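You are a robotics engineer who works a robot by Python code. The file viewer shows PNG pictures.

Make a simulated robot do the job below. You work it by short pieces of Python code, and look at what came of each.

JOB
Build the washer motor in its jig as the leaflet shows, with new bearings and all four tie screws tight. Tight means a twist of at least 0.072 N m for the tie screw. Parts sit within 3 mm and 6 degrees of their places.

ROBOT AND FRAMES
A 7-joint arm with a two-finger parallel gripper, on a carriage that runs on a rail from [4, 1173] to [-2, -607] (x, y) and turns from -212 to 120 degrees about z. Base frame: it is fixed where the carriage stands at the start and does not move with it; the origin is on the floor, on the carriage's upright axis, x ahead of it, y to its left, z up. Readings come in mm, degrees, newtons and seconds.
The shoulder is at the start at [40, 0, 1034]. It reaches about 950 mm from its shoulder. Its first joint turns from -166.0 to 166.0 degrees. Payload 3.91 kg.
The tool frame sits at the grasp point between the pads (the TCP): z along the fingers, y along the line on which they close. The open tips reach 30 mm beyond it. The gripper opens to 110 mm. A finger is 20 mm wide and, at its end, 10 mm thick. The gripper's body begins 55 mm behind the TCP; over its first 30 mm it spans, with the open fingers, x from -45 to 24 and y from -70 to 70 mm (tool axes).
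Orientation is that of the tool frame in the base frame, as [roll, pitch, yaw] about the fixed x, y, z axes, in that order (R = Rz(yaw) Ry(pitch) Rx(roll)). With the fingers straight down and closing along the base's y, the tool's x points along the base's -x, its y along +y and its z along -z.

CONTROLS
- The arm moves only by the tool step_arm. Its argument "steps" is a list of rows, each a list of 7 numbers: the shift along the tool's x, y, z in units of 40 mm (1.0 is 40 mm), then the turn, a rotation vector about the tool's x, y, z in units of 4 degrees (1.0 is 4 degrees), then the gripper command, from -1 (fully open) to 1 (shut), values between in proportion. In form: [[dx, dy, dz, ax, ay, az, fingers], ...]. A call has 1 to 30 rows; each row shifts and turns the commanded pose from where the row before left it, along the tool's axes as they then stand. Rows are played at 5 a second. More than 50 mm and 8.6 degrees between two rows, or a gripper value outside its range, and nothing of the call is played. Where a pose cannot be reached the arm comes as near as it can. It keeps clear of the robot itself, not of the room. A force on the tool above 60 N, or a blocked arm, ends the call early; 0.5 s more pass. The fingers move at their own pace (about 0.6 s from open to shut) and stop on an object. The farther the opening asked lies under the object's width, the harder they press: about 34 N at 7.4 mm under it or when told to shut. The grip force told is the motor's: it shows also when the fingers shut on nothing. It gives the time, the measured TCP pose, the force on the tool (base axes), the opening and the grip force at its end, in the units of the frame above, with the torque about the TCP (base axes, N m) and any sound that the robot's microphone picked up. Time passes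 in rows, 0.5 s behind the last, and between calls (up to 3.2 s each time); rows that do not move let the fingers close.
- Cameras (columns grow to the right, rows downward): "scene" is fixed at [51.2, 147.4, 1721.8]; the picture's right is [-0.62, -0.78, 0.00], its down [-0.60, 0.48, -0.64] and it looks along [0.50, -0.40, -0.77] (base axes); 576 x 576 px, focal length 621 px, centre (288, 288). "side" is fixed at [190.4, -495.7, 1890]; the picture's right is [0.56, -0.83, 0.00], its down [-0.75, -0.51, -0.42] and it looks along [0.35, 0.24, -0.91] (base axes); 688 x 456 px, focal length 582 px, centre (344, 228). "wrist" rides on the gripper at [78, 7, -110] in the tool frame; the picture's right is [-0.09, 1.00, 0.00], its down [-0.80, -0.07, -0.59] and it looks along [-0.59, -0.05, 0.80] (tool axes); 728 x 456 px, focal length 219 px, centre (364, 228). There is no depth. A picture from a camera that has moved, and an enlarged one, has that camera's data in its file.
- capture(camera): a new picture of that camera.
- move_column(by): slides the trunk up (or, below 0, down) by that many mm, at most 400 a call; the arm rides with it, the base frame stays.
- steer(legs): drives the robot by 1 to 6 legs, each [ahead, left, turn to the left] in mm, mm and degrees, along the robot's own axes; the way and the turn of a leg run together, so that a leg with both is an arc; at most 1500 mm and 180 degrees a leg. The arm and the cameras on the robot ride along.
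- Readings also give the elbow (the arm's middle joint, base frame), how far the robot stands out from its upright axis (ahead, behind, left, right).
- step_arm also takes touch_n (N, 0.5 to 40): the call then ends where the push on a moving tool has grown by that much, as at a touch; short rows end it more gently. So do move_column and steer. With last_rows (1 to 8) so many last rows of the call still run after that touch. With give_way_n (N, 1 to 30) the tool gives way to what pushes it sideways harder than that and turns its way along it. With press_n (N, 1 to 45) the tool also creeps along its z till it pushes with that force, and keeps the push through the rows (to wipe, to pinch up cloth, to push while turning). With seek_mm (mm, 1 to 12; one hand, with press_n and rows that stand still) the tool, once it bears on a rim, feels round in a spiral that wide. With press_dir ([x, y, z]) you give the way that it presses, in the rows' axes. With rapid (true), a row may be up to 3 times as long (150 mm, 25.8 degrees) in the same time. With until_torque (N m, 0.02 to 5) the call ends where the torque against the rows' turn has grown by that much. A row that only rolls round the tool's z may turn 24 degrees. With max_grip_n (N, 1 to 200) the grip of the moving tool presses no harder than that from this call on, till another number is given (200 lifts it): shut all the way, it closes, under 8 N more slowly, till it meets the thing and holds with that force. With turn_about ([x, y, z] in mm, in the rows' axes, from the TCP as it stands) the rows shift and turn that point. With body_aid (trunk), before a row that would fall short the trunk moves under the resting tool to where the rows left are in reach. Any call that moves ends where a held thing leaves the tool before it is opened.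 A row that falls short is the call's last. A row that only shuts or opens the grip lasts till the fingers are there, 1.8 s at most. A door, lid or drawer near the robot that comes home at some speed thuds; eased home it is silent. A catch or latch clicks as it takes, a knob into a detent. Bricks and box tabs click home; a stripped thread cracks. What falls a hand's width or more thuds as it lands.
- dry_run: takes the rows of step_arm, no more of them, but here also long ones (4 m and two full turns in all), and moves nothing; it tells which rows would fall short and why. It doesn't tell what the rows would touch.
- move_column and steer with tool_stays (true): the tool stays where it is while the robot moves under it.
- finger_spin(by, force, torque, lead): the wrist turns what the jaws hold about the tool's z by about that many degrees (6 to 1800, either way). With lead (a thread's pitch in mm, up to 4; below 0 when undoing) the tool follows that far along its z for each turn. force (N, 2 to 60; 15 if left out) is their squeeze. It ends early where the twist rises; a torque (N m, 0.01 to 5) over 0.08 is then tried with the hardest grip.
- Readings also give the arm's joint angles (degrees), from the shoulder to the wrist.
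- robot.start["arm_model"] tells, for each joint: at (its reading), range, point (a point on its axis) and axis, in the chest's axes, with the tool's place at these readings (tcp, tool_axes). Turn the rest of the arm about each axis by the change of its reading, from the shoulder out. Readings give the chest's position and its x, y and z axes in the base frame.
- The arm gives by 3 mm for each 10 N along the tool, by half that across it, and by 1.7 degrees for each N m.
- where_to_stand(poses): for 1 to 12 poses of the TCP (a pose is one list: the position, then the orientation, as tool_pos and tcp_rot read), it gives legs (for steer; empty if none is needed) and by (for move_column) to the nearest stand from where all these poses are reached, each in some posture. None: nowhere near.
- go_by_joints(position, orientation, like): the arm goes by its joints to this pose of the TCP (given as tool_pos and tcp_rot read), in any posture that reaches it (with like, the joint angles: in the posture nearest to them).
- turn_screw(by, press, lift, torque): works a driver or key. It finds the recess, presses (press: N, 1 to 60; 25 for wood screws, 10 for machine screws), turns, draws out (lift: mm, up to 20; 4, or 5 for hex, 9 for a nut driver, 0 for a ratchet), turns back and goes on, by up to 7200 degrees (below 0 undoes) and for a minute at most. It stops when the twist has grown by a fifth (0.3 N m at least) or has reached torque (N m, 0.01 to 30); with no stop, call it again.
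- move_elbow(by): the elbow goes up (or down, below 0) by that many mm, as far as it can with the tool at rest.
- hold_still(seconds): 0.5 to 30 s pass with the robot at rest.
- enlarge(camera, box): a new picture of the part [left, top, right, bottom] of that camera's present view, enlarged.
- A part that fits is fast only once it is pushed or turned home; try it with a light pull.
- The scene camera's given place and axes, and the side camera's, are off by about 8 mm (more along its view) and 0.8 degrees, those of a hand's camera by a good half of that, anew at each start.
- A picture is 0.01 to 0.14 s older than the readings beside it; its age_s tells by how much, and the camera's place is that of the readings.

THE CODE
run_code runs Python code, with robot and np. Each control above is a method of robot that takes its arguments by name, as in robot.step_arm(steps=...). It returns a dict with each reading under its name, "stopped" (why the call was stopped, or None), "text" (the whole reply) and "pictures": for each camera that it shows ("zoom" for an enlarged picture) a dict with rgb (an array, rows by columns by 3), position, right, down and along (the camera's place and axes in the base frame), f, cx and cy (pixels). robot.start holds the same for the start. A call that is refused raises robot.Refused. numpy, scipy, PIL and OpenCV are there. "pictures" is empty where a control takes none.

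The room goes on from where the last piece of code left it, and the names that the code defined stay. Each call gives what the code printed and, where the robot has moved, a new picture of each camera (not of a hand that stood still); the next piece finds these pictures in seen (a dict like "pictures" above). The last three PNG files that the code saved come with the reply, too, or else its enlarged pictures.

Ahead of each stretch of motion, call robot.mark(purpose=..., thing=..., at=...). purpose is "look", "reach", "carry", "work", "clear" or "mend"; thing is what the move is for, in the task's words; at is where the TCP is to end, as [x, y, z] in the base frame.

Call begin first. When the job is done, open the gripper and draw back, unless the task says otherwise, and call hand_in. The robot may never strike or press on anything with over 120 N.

Request:
begin()

```text
The code runs in /workdir/runs/start0.
time: 0.0
tool_pos: [149.9, -412.2, 1118.9]
tcp_rot: [-179.9, 0.0, 180.0]
wrist_force: [0.5, -0.3, 0.3]
ft_torque: [-0.02, 0.0, 0.01]
grip_width: 110.0
grasp_force: 0.1
joint angles: [51.7, 6.0, -25.3, 104.0, 2.7, 70.6, -77.8]
elbow: [73.8, -68.0, 1410.5]
trunk travel left (down, up): [-479.0, 111.0]
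robot x, y, heading: [4.1, 0.1, 0.1]
stands out: [209.0, 209.0, 1384.0, 817.0]
chest position: [-0.5, -0.8, 1032.6]
chest axes: [[1.0, 0.0, 0.0], [0.0, 1.0, 0.0], [0.0, 0.0, 1.0]]
at 0 s; pictures: scene, wrist, side
```

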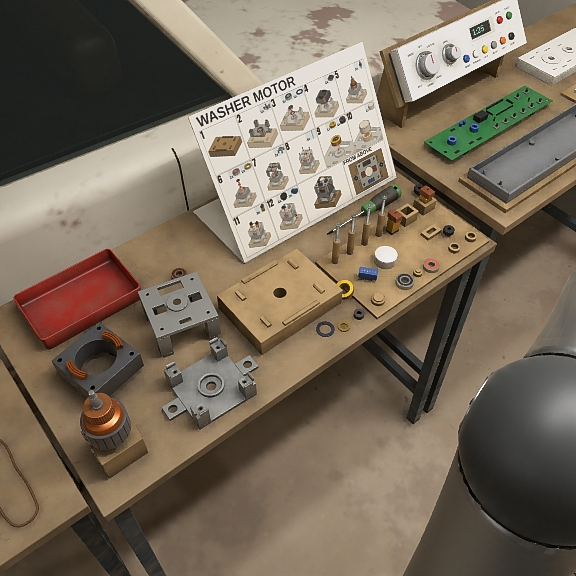

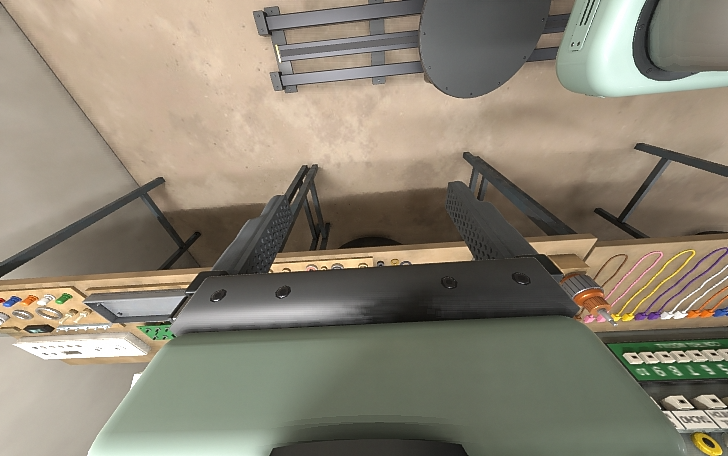

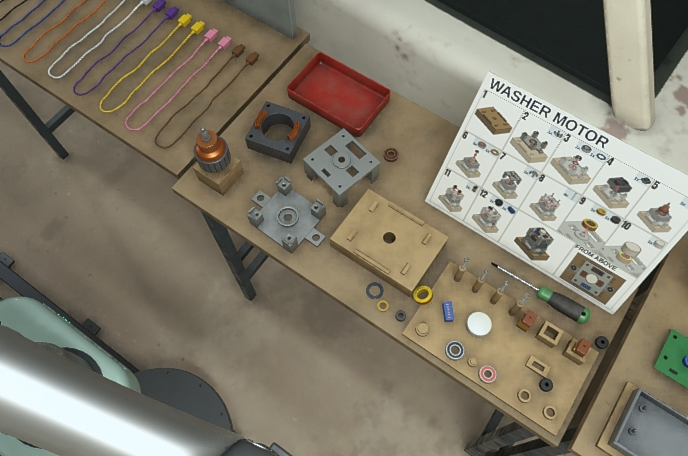

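```python
from PIL import Image
import pprint
print(robot.start.keys())
for k,v in robot.start.items():
    if k not in('pictures',): print(k, v)
for c,p in robot.start['pictures'].items():
    print(c,{k:v for k,v in p.items() if k!='rgb'})
def Z(cam,box,name=None):
    r=robot.enlarge(camera=cam,box=box)
    p=r['pictures']['zoom']
    if name: Image.fromarray(p['rgb']).save(name)
    return p
a=Z('side',[420,60,688,320],'a.png')
b=Z('scene',[180,35,410,270],'b.png')
print(a['rgb'].shape,b['rgb'].shape)
```

```text
dict_keys(['stopped', 'text', 'time', 'tool_pos', 'tcp_rot', 'wrist_force', 'ft_torque', 'grip_width', 'grasp_force', 'joint angles', 'elbow', 'trunk travel left (down, up)', 'robot x, y, heading', 'stands out', 'chest position', 'chest axes', 'pictures', 'arm_model'])
stopped None
text time: 0.0
tool_pos: [149.9, -412.2, 1118.9]
tcp_rot: [-179.9, 0.0, 180.0]
wrist_force: [0.5, -0.3, 0.3]
ft_torque: [-0.02, 0.0, 0.01]
grip_width: 110.0
grasp_force: 0.1
joint angles: [51.7, 6.0, -25.3, 104.0, 2.7, 70.6, -77.8]
elbow: [73.8, -68.0, 1410.5]
trunk travel left (down, up): [-479.0, 111.0]
robot x, y, heading: [4.1, 0.1, 0.1]
stands out: [209.0, 209.0, 1384.0, 817.0]
chest position: [-0.5, -0.8, 1032.6]
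chest axes: [[1.0, 0.0, 0.0], [0.0, 1.0, 0.0], [0.0, 0.0, 1.0]]
time 0.0
tool_pos [149.9, -412.2, 1118.9]
tcp_rot [-179.9, 0.0, 180.0]
wrist_force [0.5, -0.3, 0.3]
ft_torque [-0.02, 0.0, 0.01]
grip_width 110.0
grasp_force 0.1
joint angles [51.7, 6.0, -25.3, 104.0, 2.7, 70.6, -77.8]
elbow [73.8, -68.0, 1410.5]
trunk travel left (down, up) [-479.0, 111.0]
robot x, y, heading [4.1, 0.1, 0.1]
stands out [209.0, 209.0, 1384.0, 817.0]
chest position [-0.5, -0.8, 1032.6]
chest axes [[1.0, 0.0, 0.0], [0.0, 1.0, 0.0], [0.0, 0.0, 1.0]]
arm_model {'at': [51.74, 5.96, -25.28, 103.99, 2.7, 70.64, -77.8], 'range': [[-164.0, 164.0], [-84.0, 118.0], [-147.0, 147.0], [2.0, 147.0], [-164.0, 164.0], [-115.0, 115.0], [-172.0, 172.0]], 'point': [[40.0, 0.0, -160.0], [40.0, 0.0, 0.0], [47.3, -9.3, 113.4], [72.8, -67.7, 374.4], [100.1, -185.7, 371.8], [149.0, -411.5, 290.7], [149.0, -411.5, 220.7]], 'axis': [[0.0, 0.0, -1.0], [0.7852, 0.6192, 0.0], [0.0642, -0.0815, 0.9946], [0.973, 0.2263, -0.0443], [0.1994, -0.9221, -0.3315], [0.9774, 0.2113, 0.0001], [0.0001, 0.0001, -1.0]], 'slides': [False, False, False, False, False, False, False], 'tcp': [149.0, -411.5, 85.7], 'tool_axes': [[-1.0, 0.0, -0.0001], [0.0, 1.0, 0.0001], [0.0001, 0.0001, -1.0]]}
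scene {'position': array([  51.2,  147.4, 1721.8]), 'right': array([-0.6241, -0.7813,  0.    ]), 'down': array([-0.6034,  0.482 , -0.6352]), 'along': array([ 0.4963, -0.3965, -0.7723]), 'f': 620.9, 'cx': 288.0, 'cy': 288.0, 'age_s': 0.126}
wrist {'position': array([  71.6, -404.2, 1228.7]), 'right': array([8.93e-02, 9.96e-01, 4.00e-04]), 'down': array([ 0.8023, -0.0722,  0.5925]), 'along': array([ 0.5902, -0.0527, -0.8055]), 'f': 218.9, 'cx': 364.0, 'cy': 228.0, 'age_s': 0.108}
side {'position': array([ 190.4, -495.7, 1890. ]), 'right': array([ 0.5626, -0.8267,  0.    ]), 'down': array([-0.7504, -0.5106, -0.4198]), 'along': array([ 0.3471,  0.2362, -0.9076]), 'f': 582.0, 'cx': 344.0, 'cy': 228.0, 'age_s': 0.097}
(456, 688, 3) (576, 576, 3)
at 0 s; pictures: a.png, b.png
```

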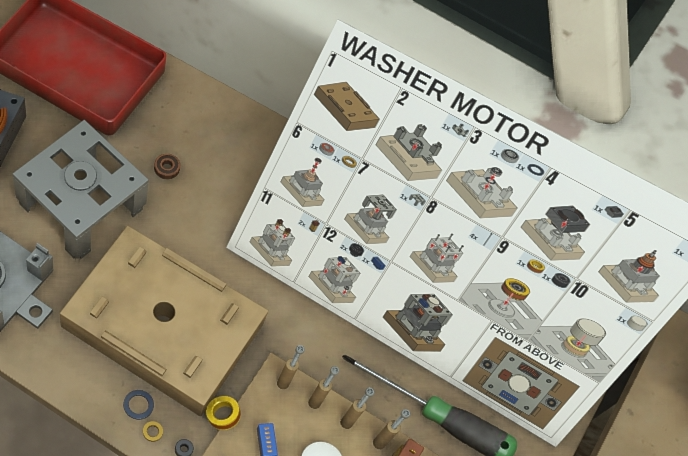

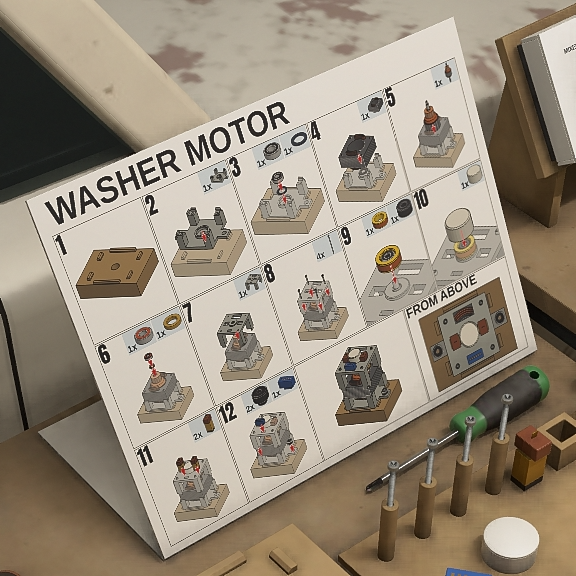

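```python
def ZZ(cam,cx,cy,w,name=None):
    H,W=robot.start['pictures'][cam]['rgb'].shape[:2]
    h=w*H/W
    return Z(cam,[int(cx-w/2),int(cy-h/2),int(cx+w/2),int(cy+h/2)],name)
def up(p,name,s=1.7):
    im=Image.fromarray(p['rgb']); im.resize((int(im.width*s),int(im.height*s)),Image.LANCZOS).save(name)
up(ZZ('scene',265,125,96),'a.png')
up(ZZ('scene',335,100,96),'b.png')
up(ZZ('scene',265,195,96),'c.png')
```

```text
at 0 s; pictures: a.png, b.png, c.png
```

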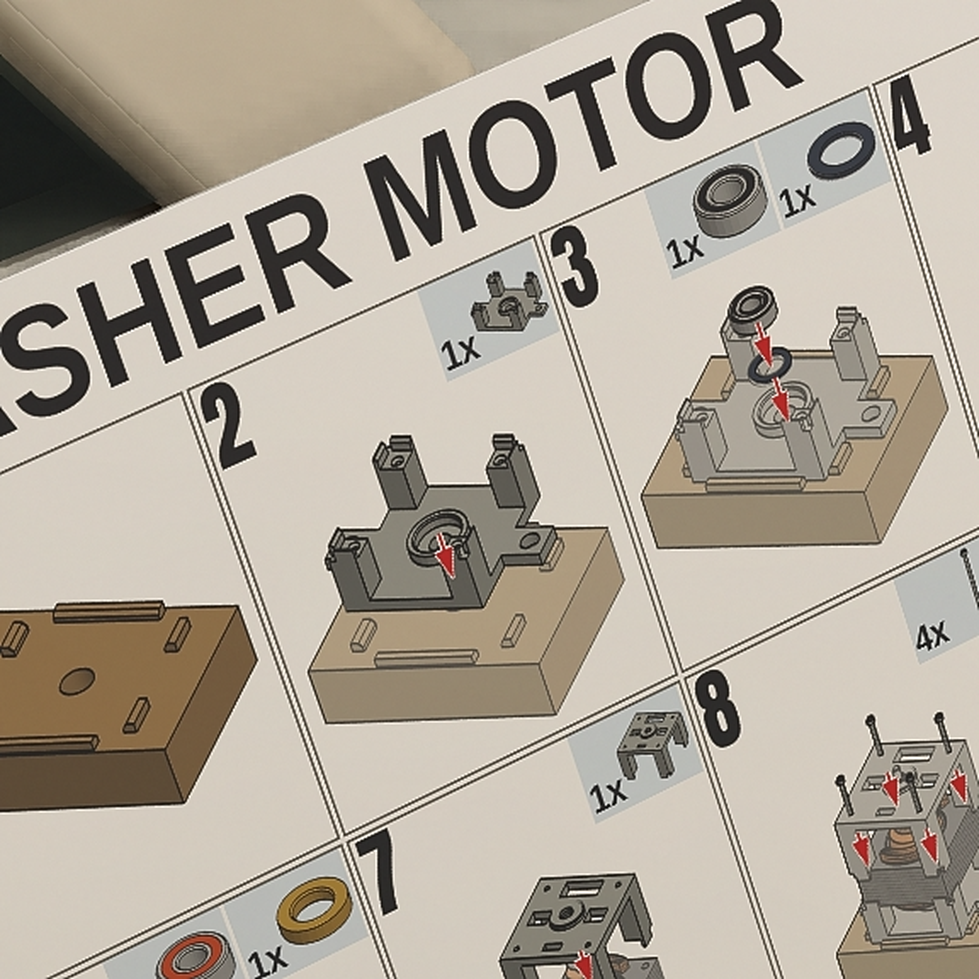

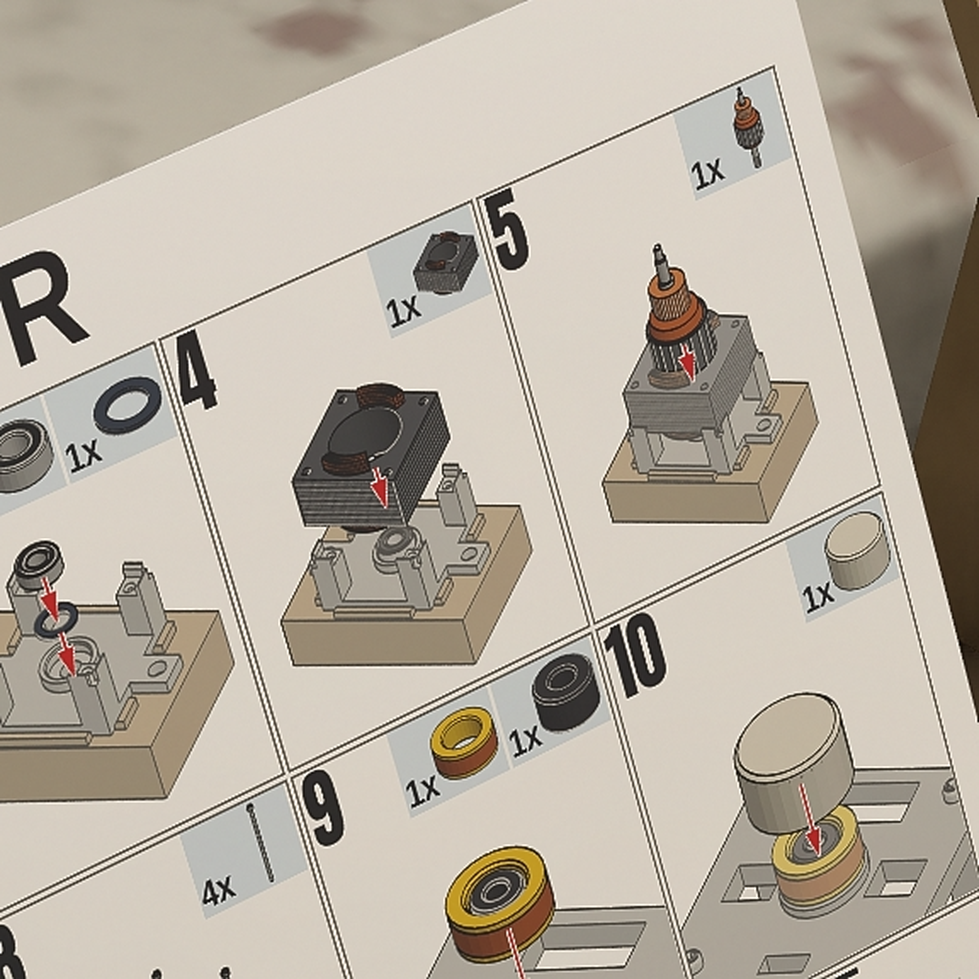

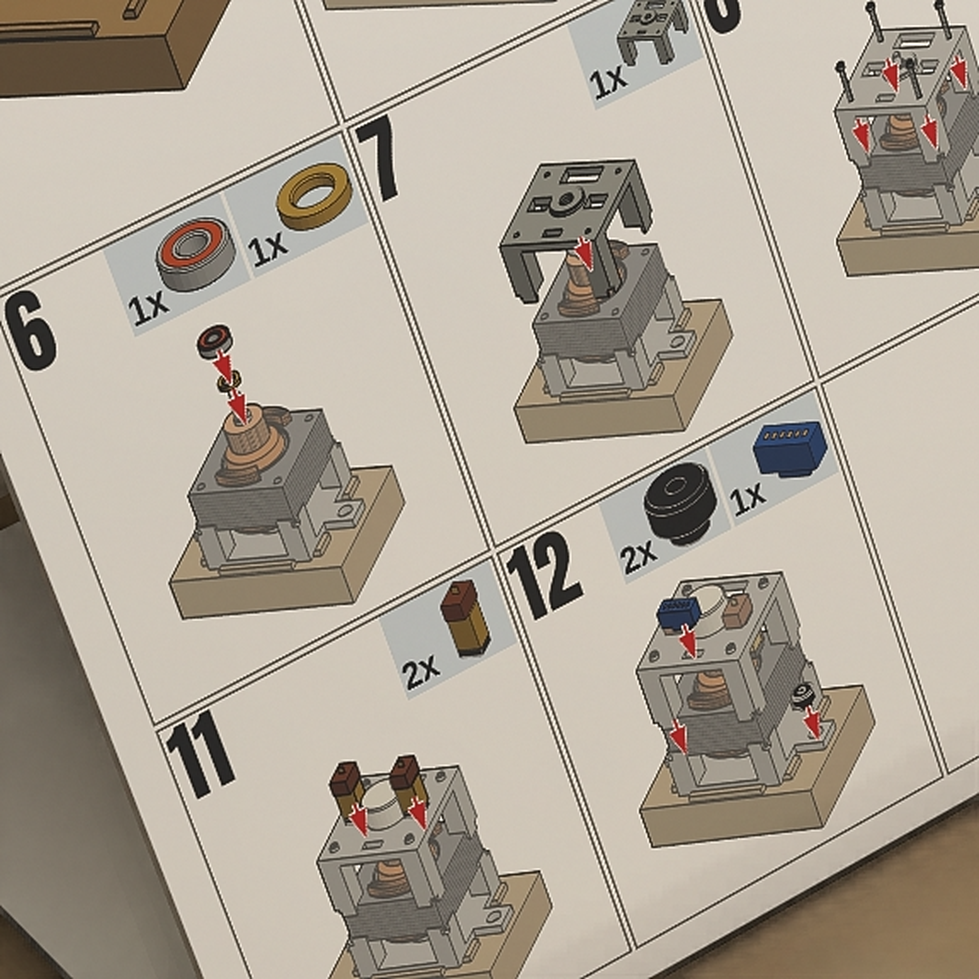

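```python
up(ZZ('scene',345,160,96),'a.png')
up(ZZ('scene',300,205,96),'b.png')
up(ZZ('side',590,260,116),'c.png')
```

```text
at 0 s; pictures: a.png, b.png, c.png
```

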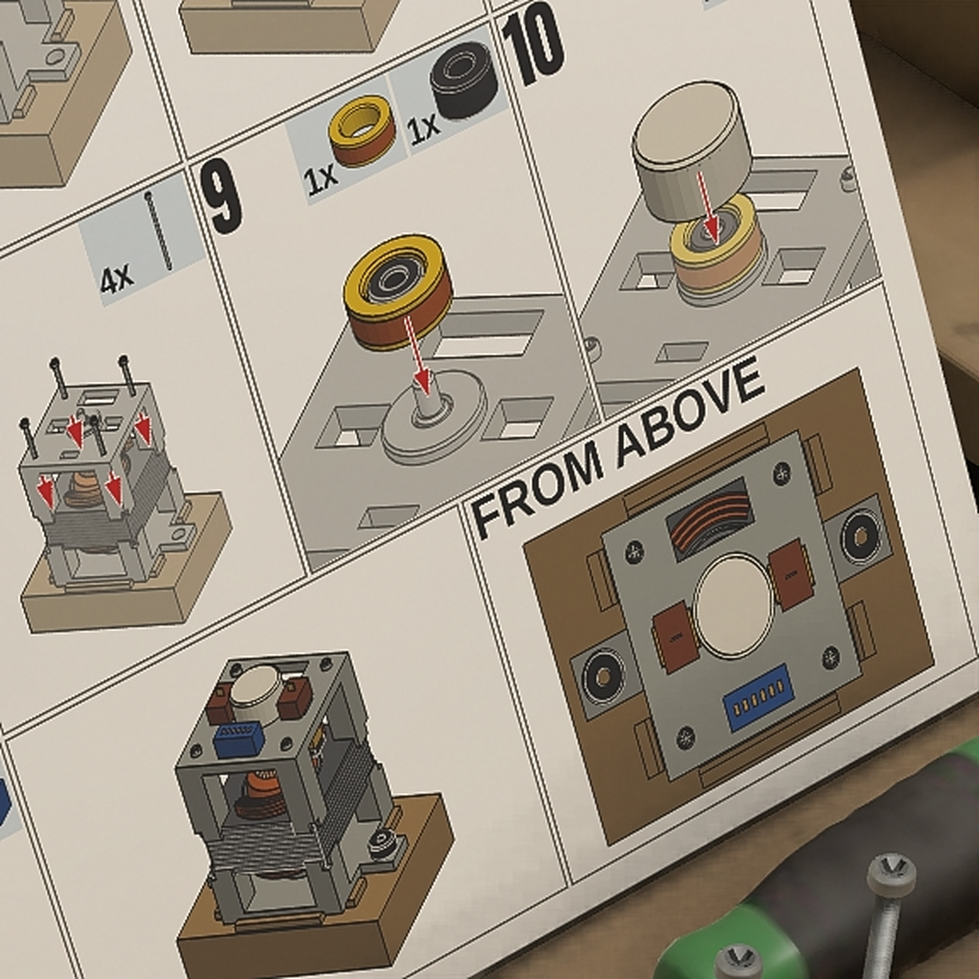

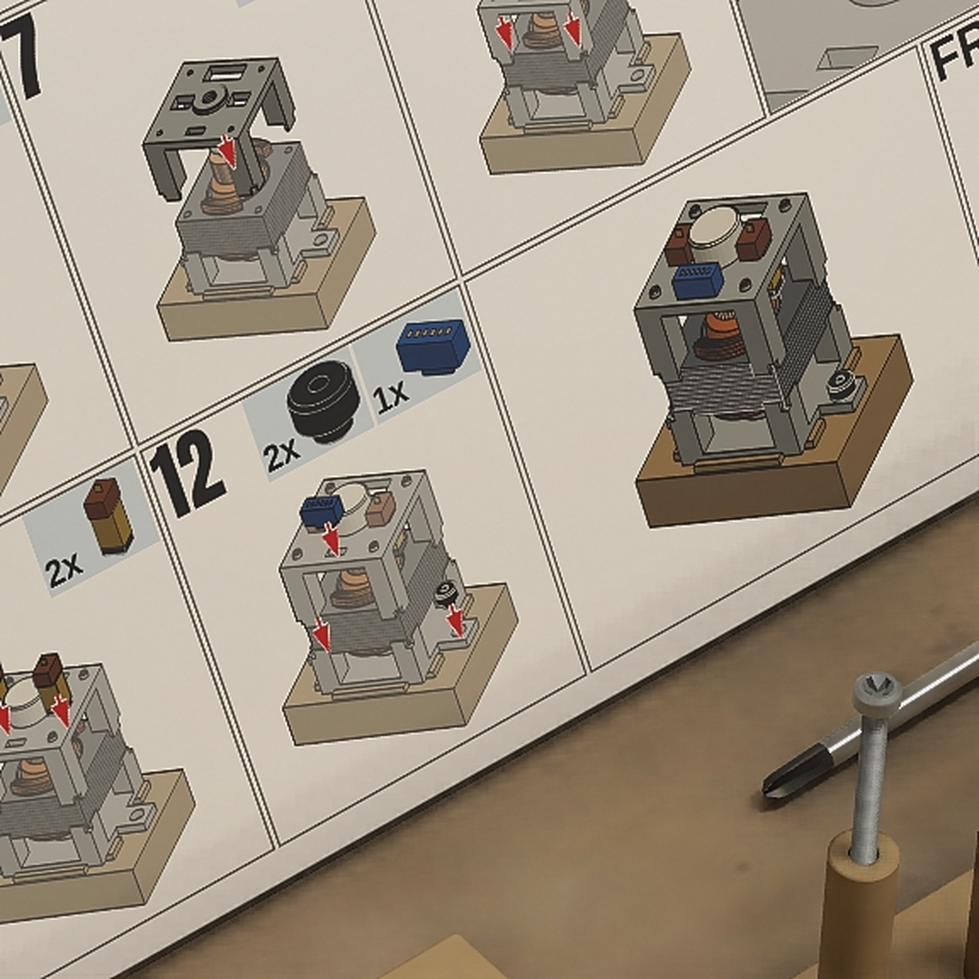

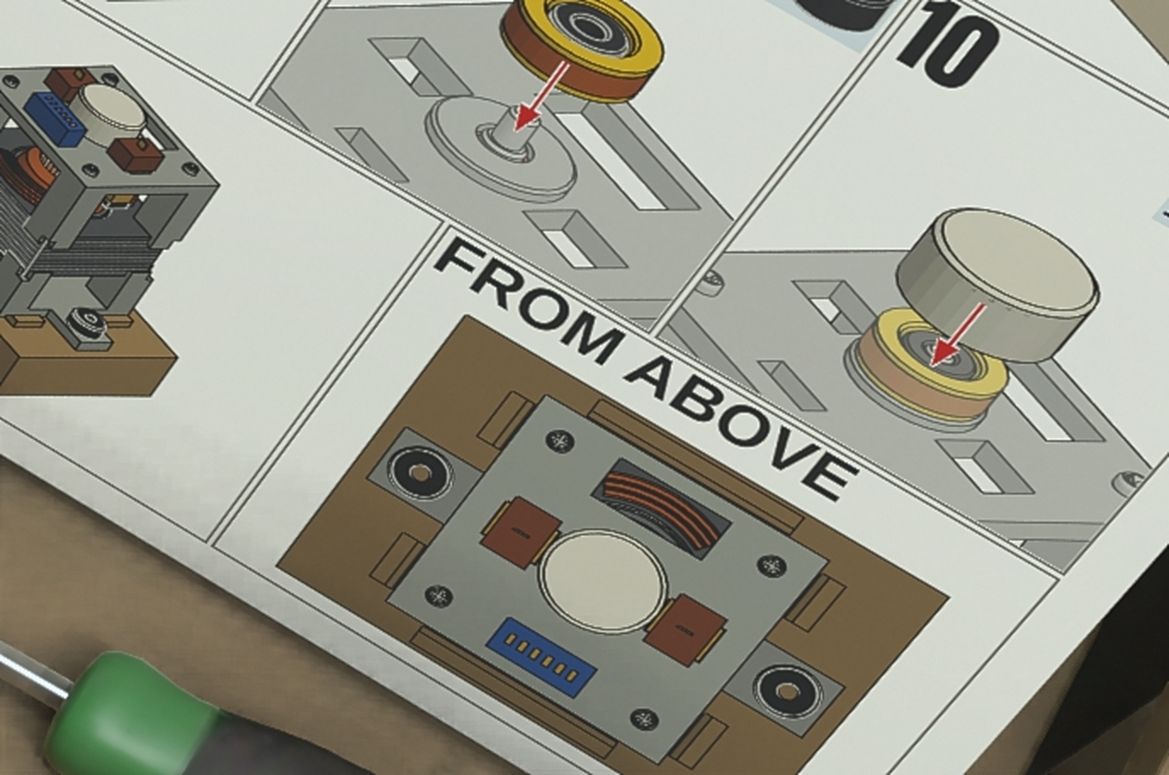

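```python
up(Z('side',[350,240,630,450]),'a.png')
up(Z('scene',[305,165,495,355]),'b.png')
up(Z('side',[170,50,460,300]),'c.png')
```

```text
at 0 s; pictures: a.png, b.png, c.png
```

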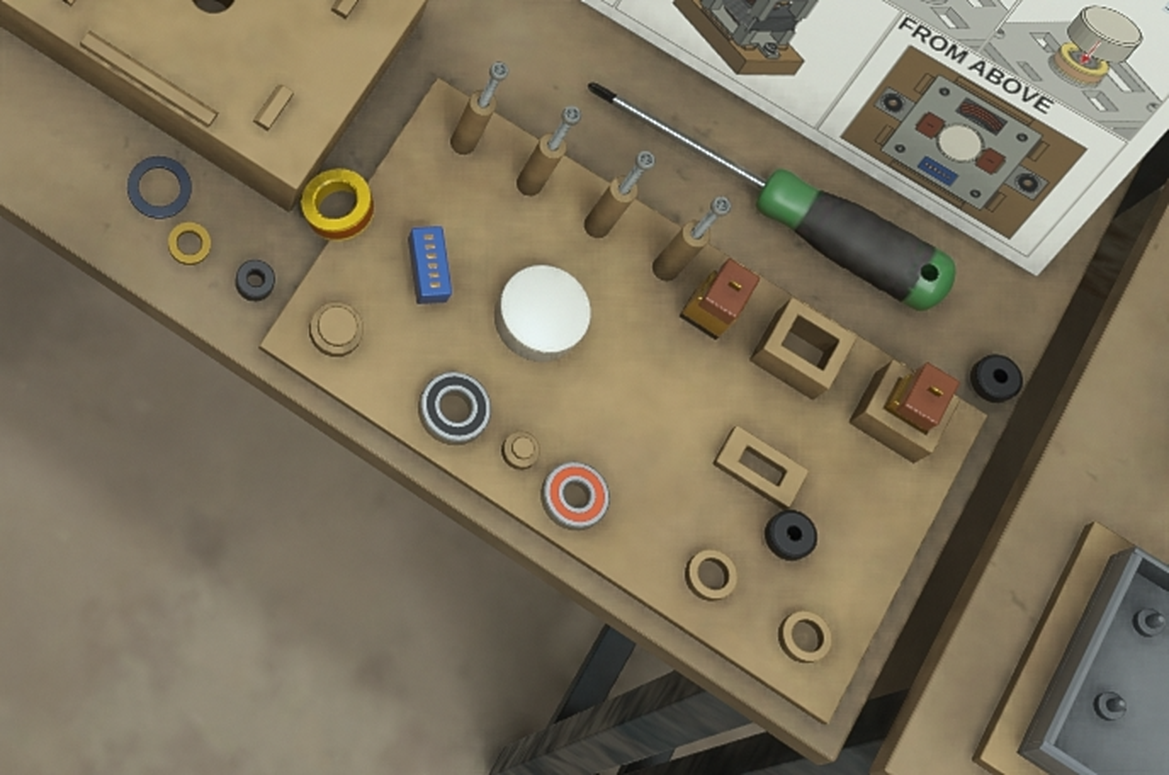

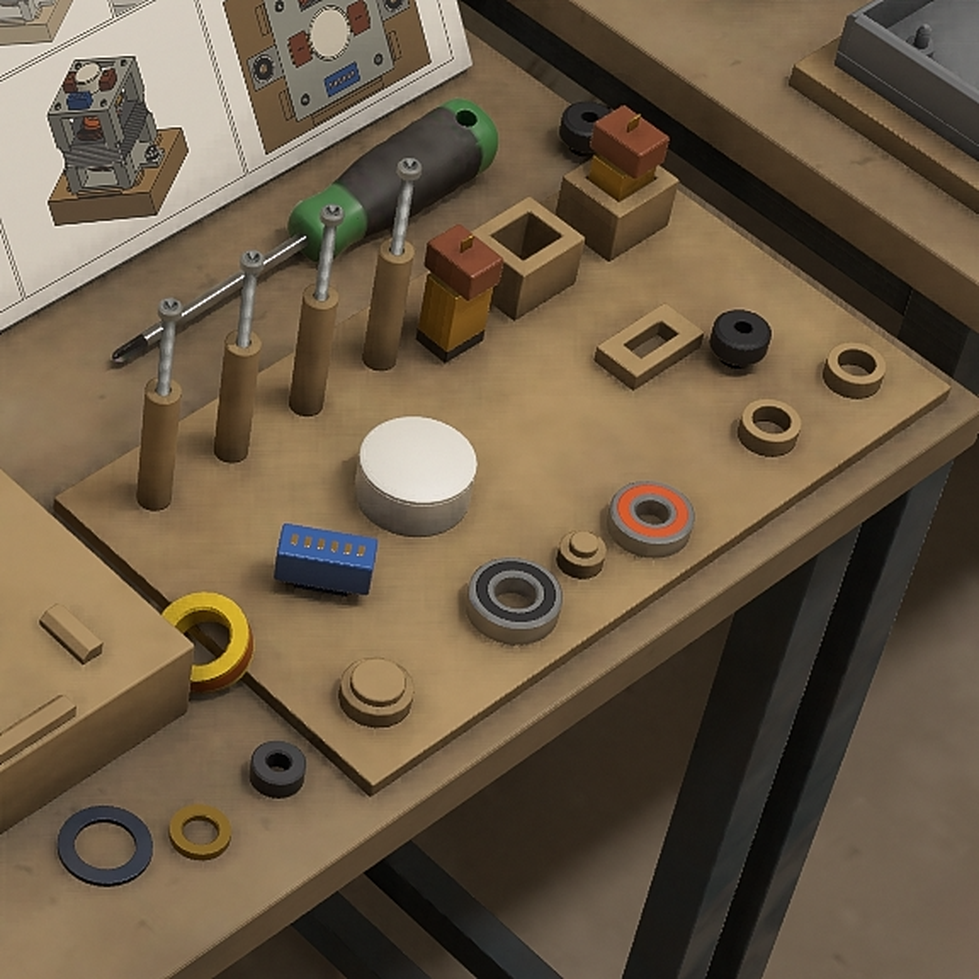

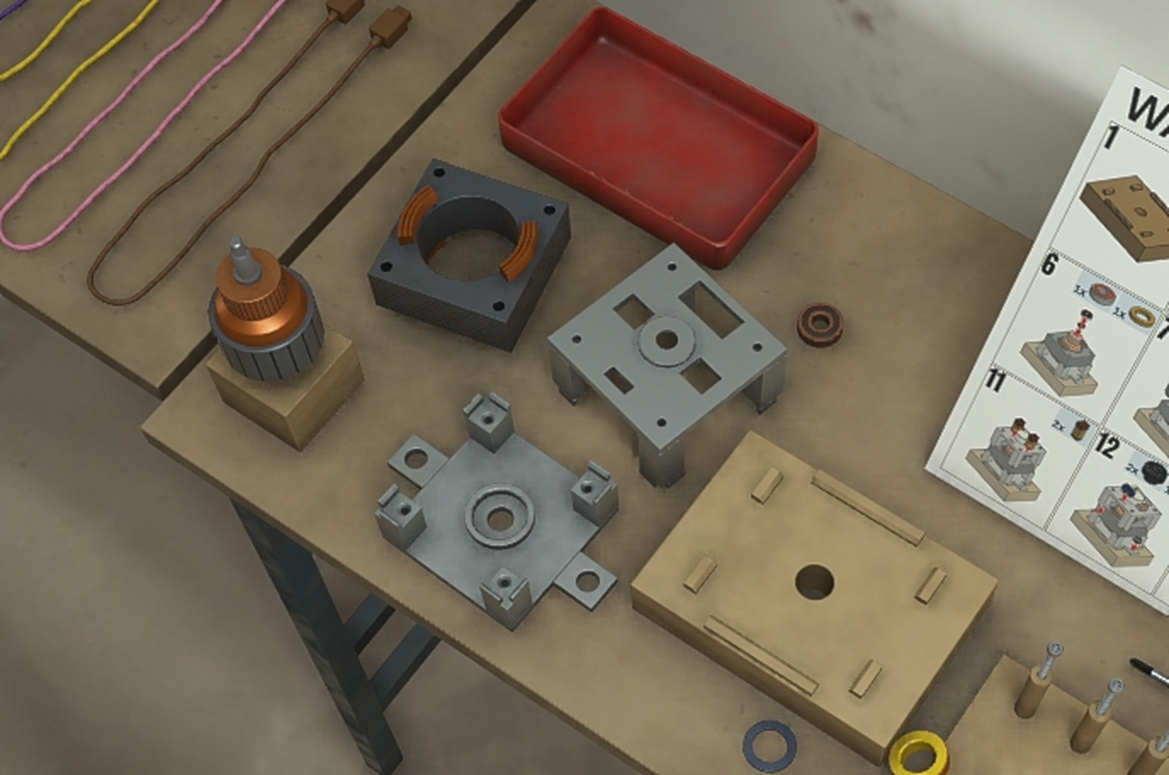

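```python
ZS={}
def ZK(key,cam,cx,cy,w,name=None,s=1.7):
    p=ZZ(cam,cx,cy,w); ZS[key]=p
    if name: up(p,name,s)
    return p
ZK('sc_low','scene',210,385,110,'a.png')
ZK('sd_low','side',287,215,116,'b.png')
ZK('sc_jig','scene',282,300,140,'c.png')
print({k:v for k,v in ZS['sc_low'].items() if k!='rgb'})
```

```text
{'position': array([  51.2,  147.4, 1721.8]), 'right': array([-0.6241, -0.7813,  0.    ]), 'down': array([-0.6034,  0.482 , -0.6352]), 'along': array([ 0.4963, -0.3965, -0.7723]), 'f': 3251.1, 'cx': 696.4, 'cy': -219.9, 'age_s': 0.126}
at 0 s; pictures: a.png, b.png, c.png
```

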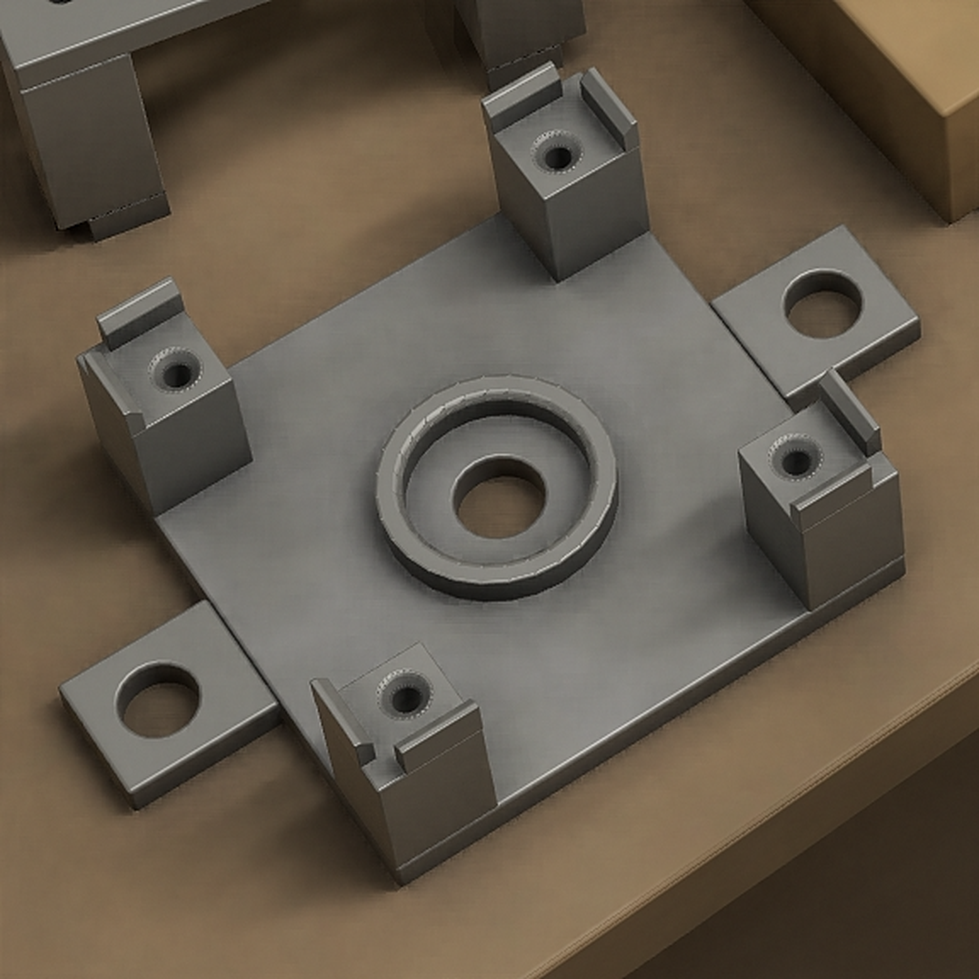

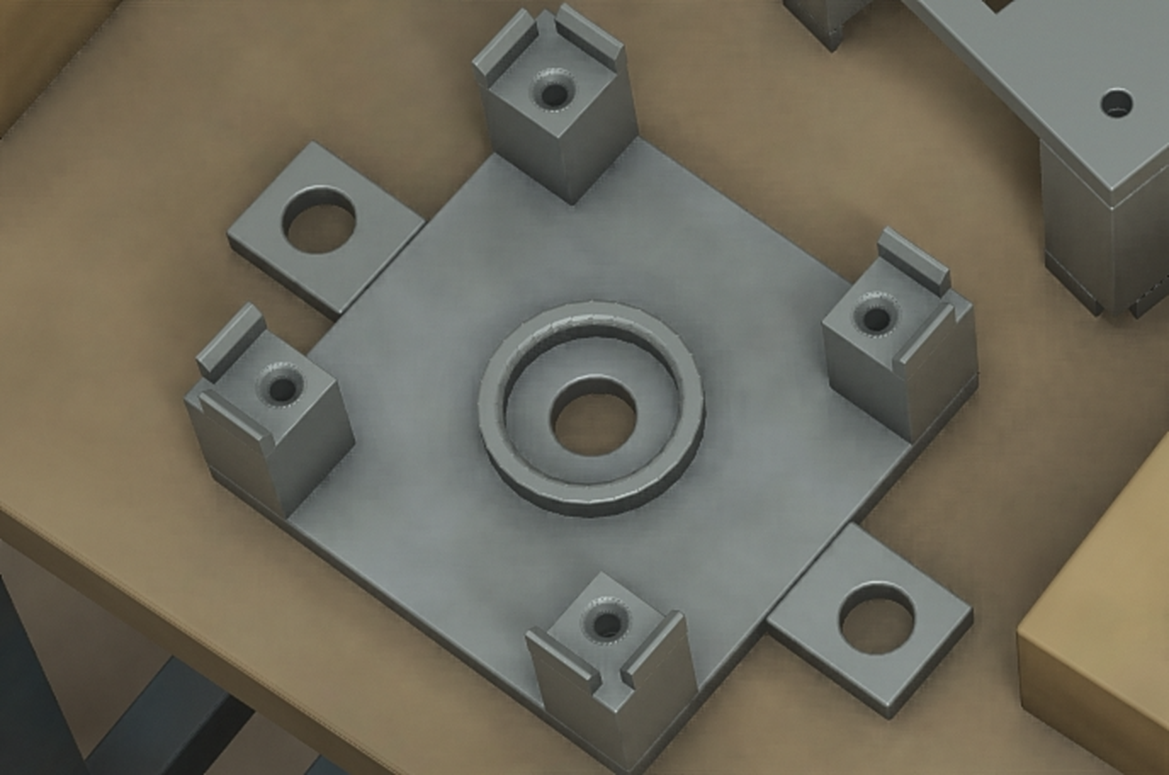

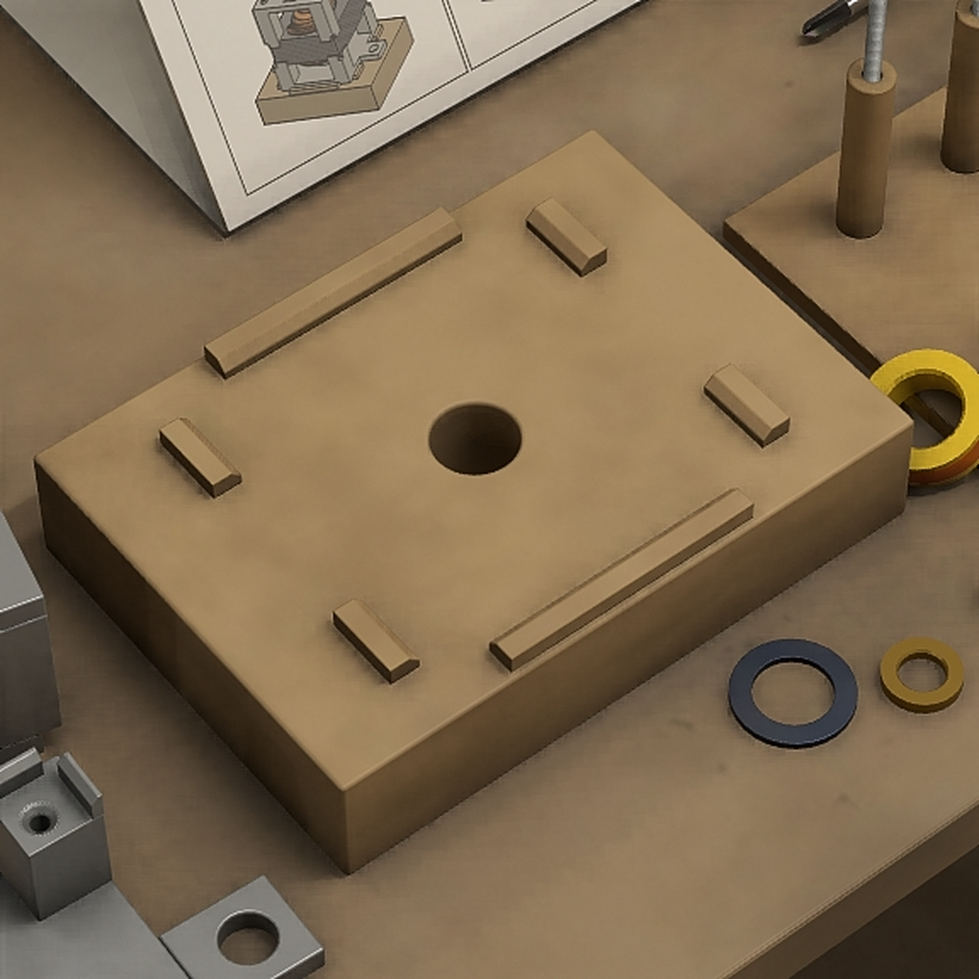

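```python
ZK('sc_st','scene',98,362,104,'a.png')
ZK('sc_rot','scene',112,435,100,'b.png')
ZK('sc_up','scene',180,310,100,'c.png')
```

```text
at 0 s; pictures: a.png, b.png, c.png
```

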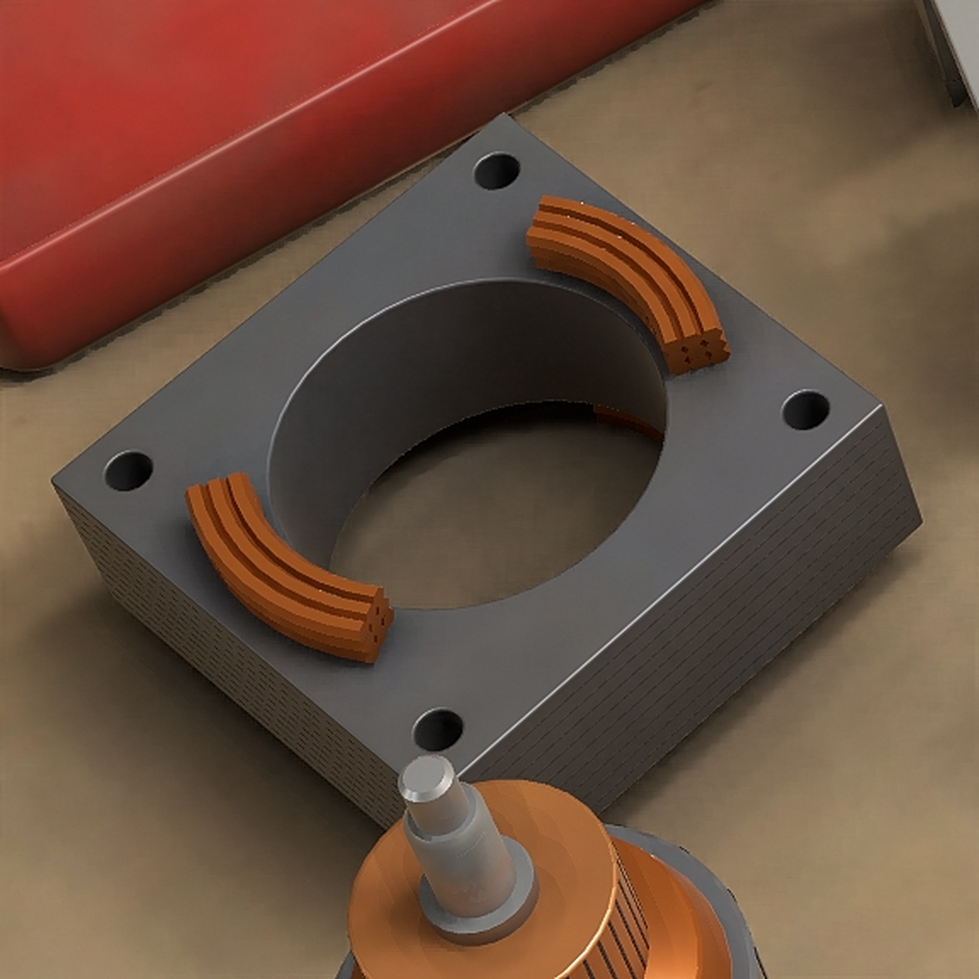

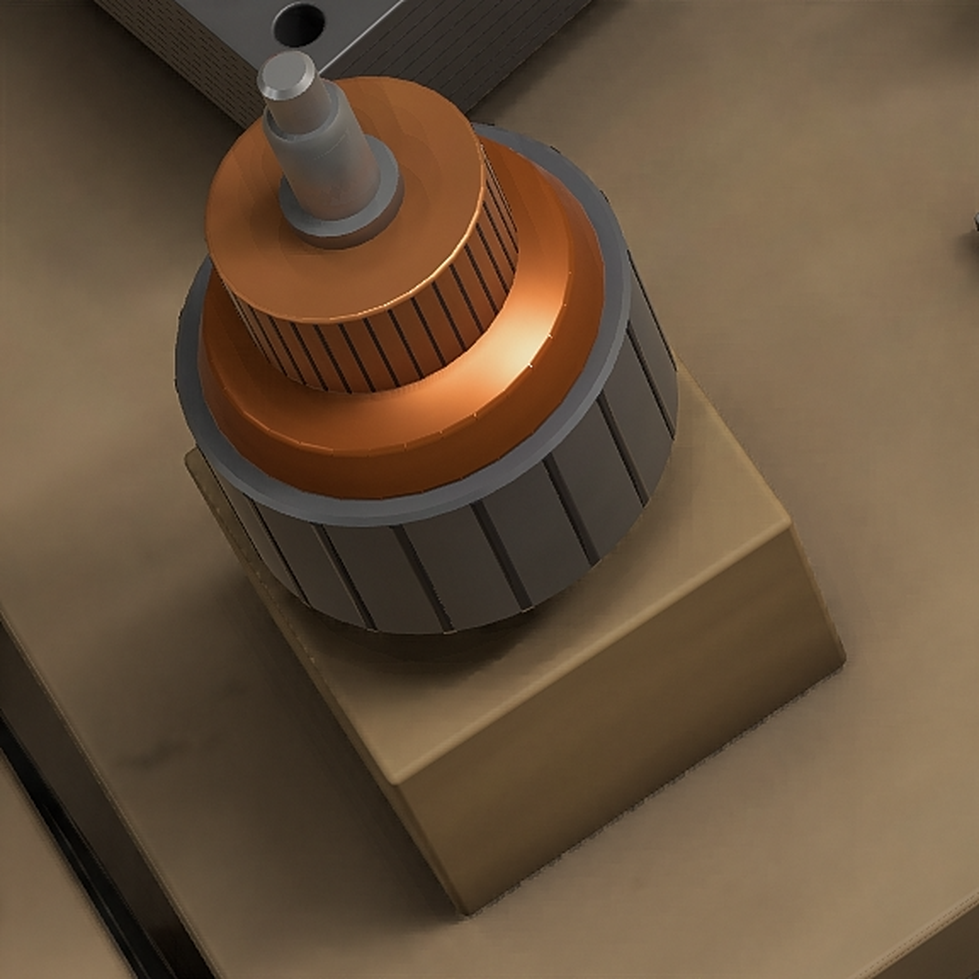

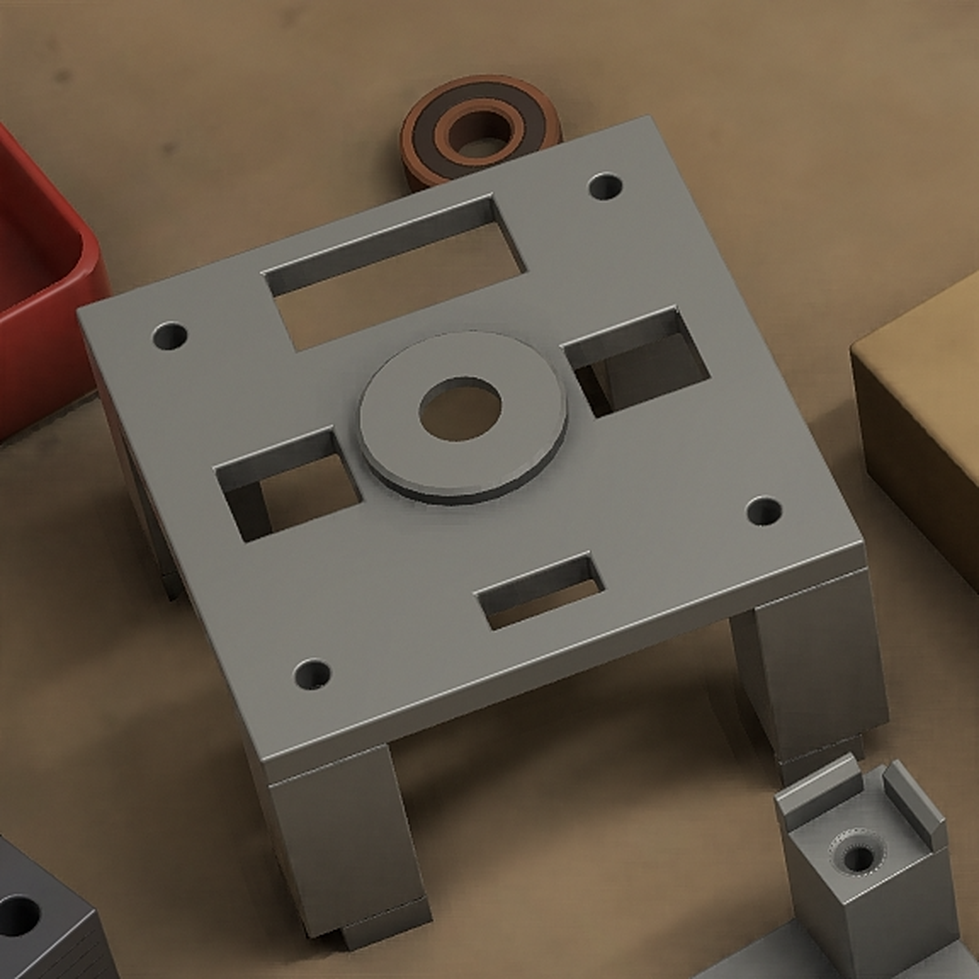

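```python
ZK('sd_jig','side',390,238,172,'a.png')
ZK('sd_st','side',278,131,116,'b.png')
ZK('sd_up','side',345,165,130,'c.png')
```

```text
at 0 s; pictures: a.png, b.png, c.png
```

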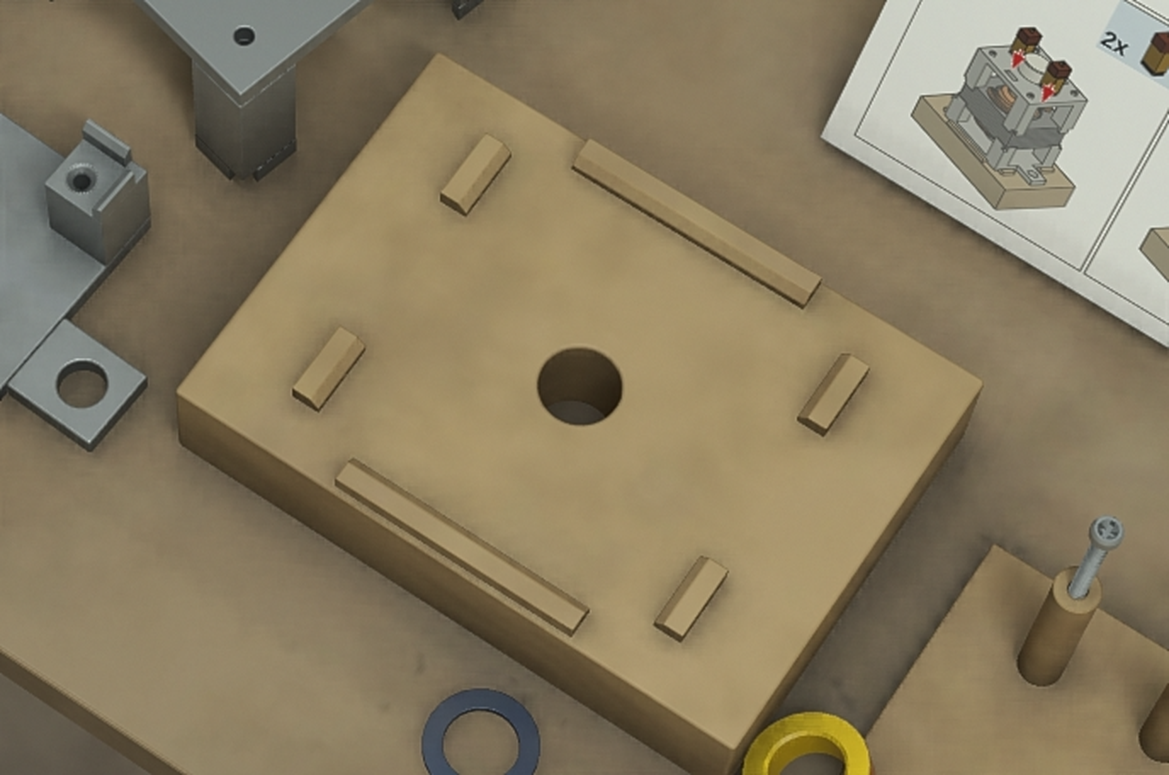

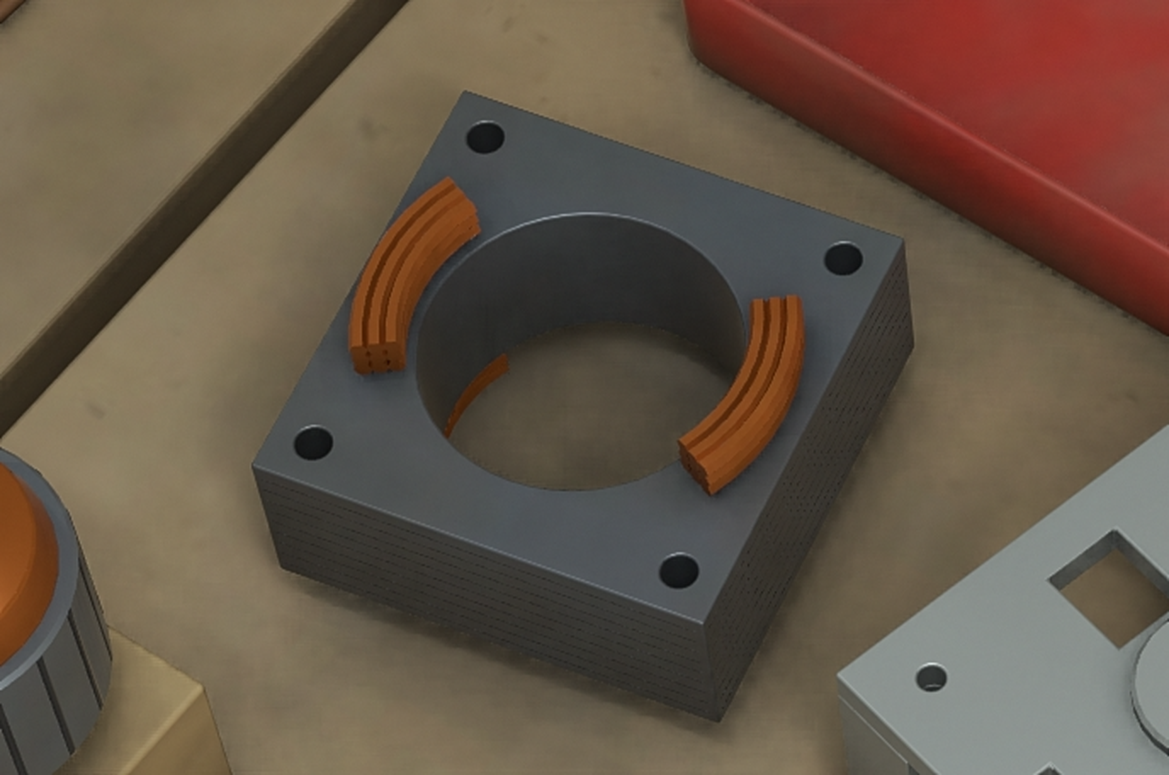

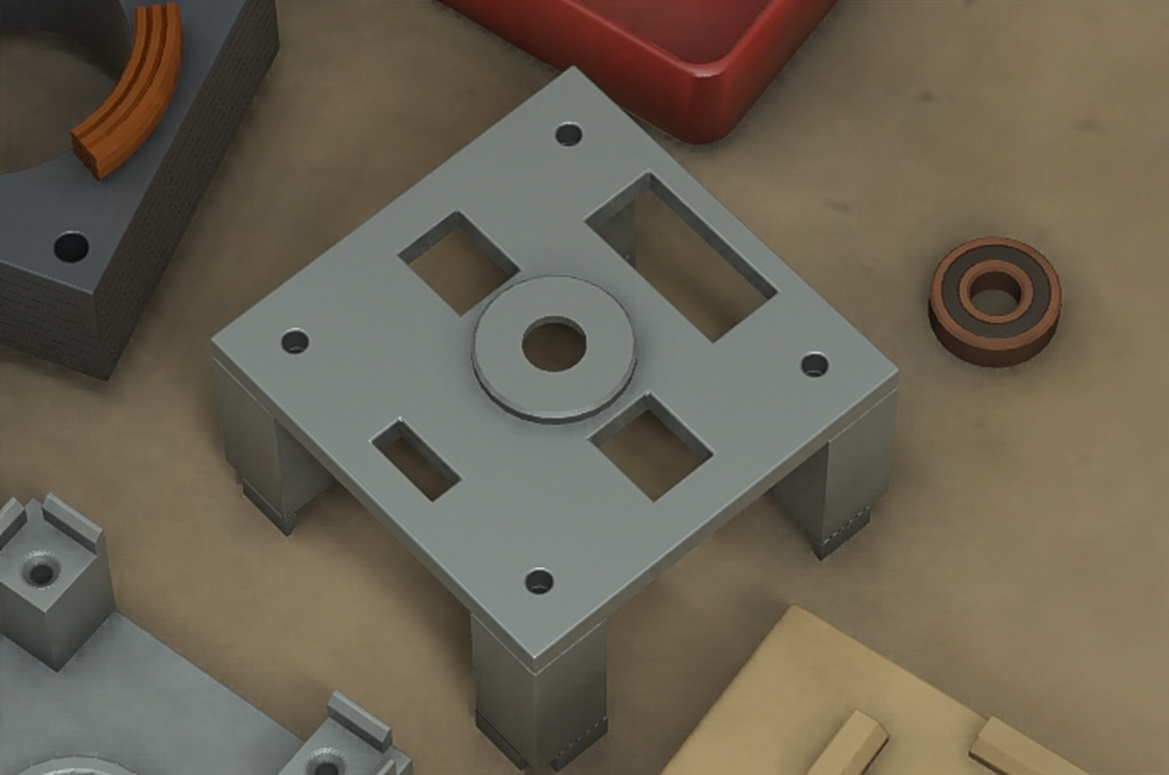

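```python
ZK('sd_rot','side',215,160,116,'a.png')
ZK('sd_sm1','side',420,318,130,'b.png')
ZK('sd_sm2','side',495,298,116,'c.png')
```

```text
at 0 s; pictures: a.png, b.png, c.png
```

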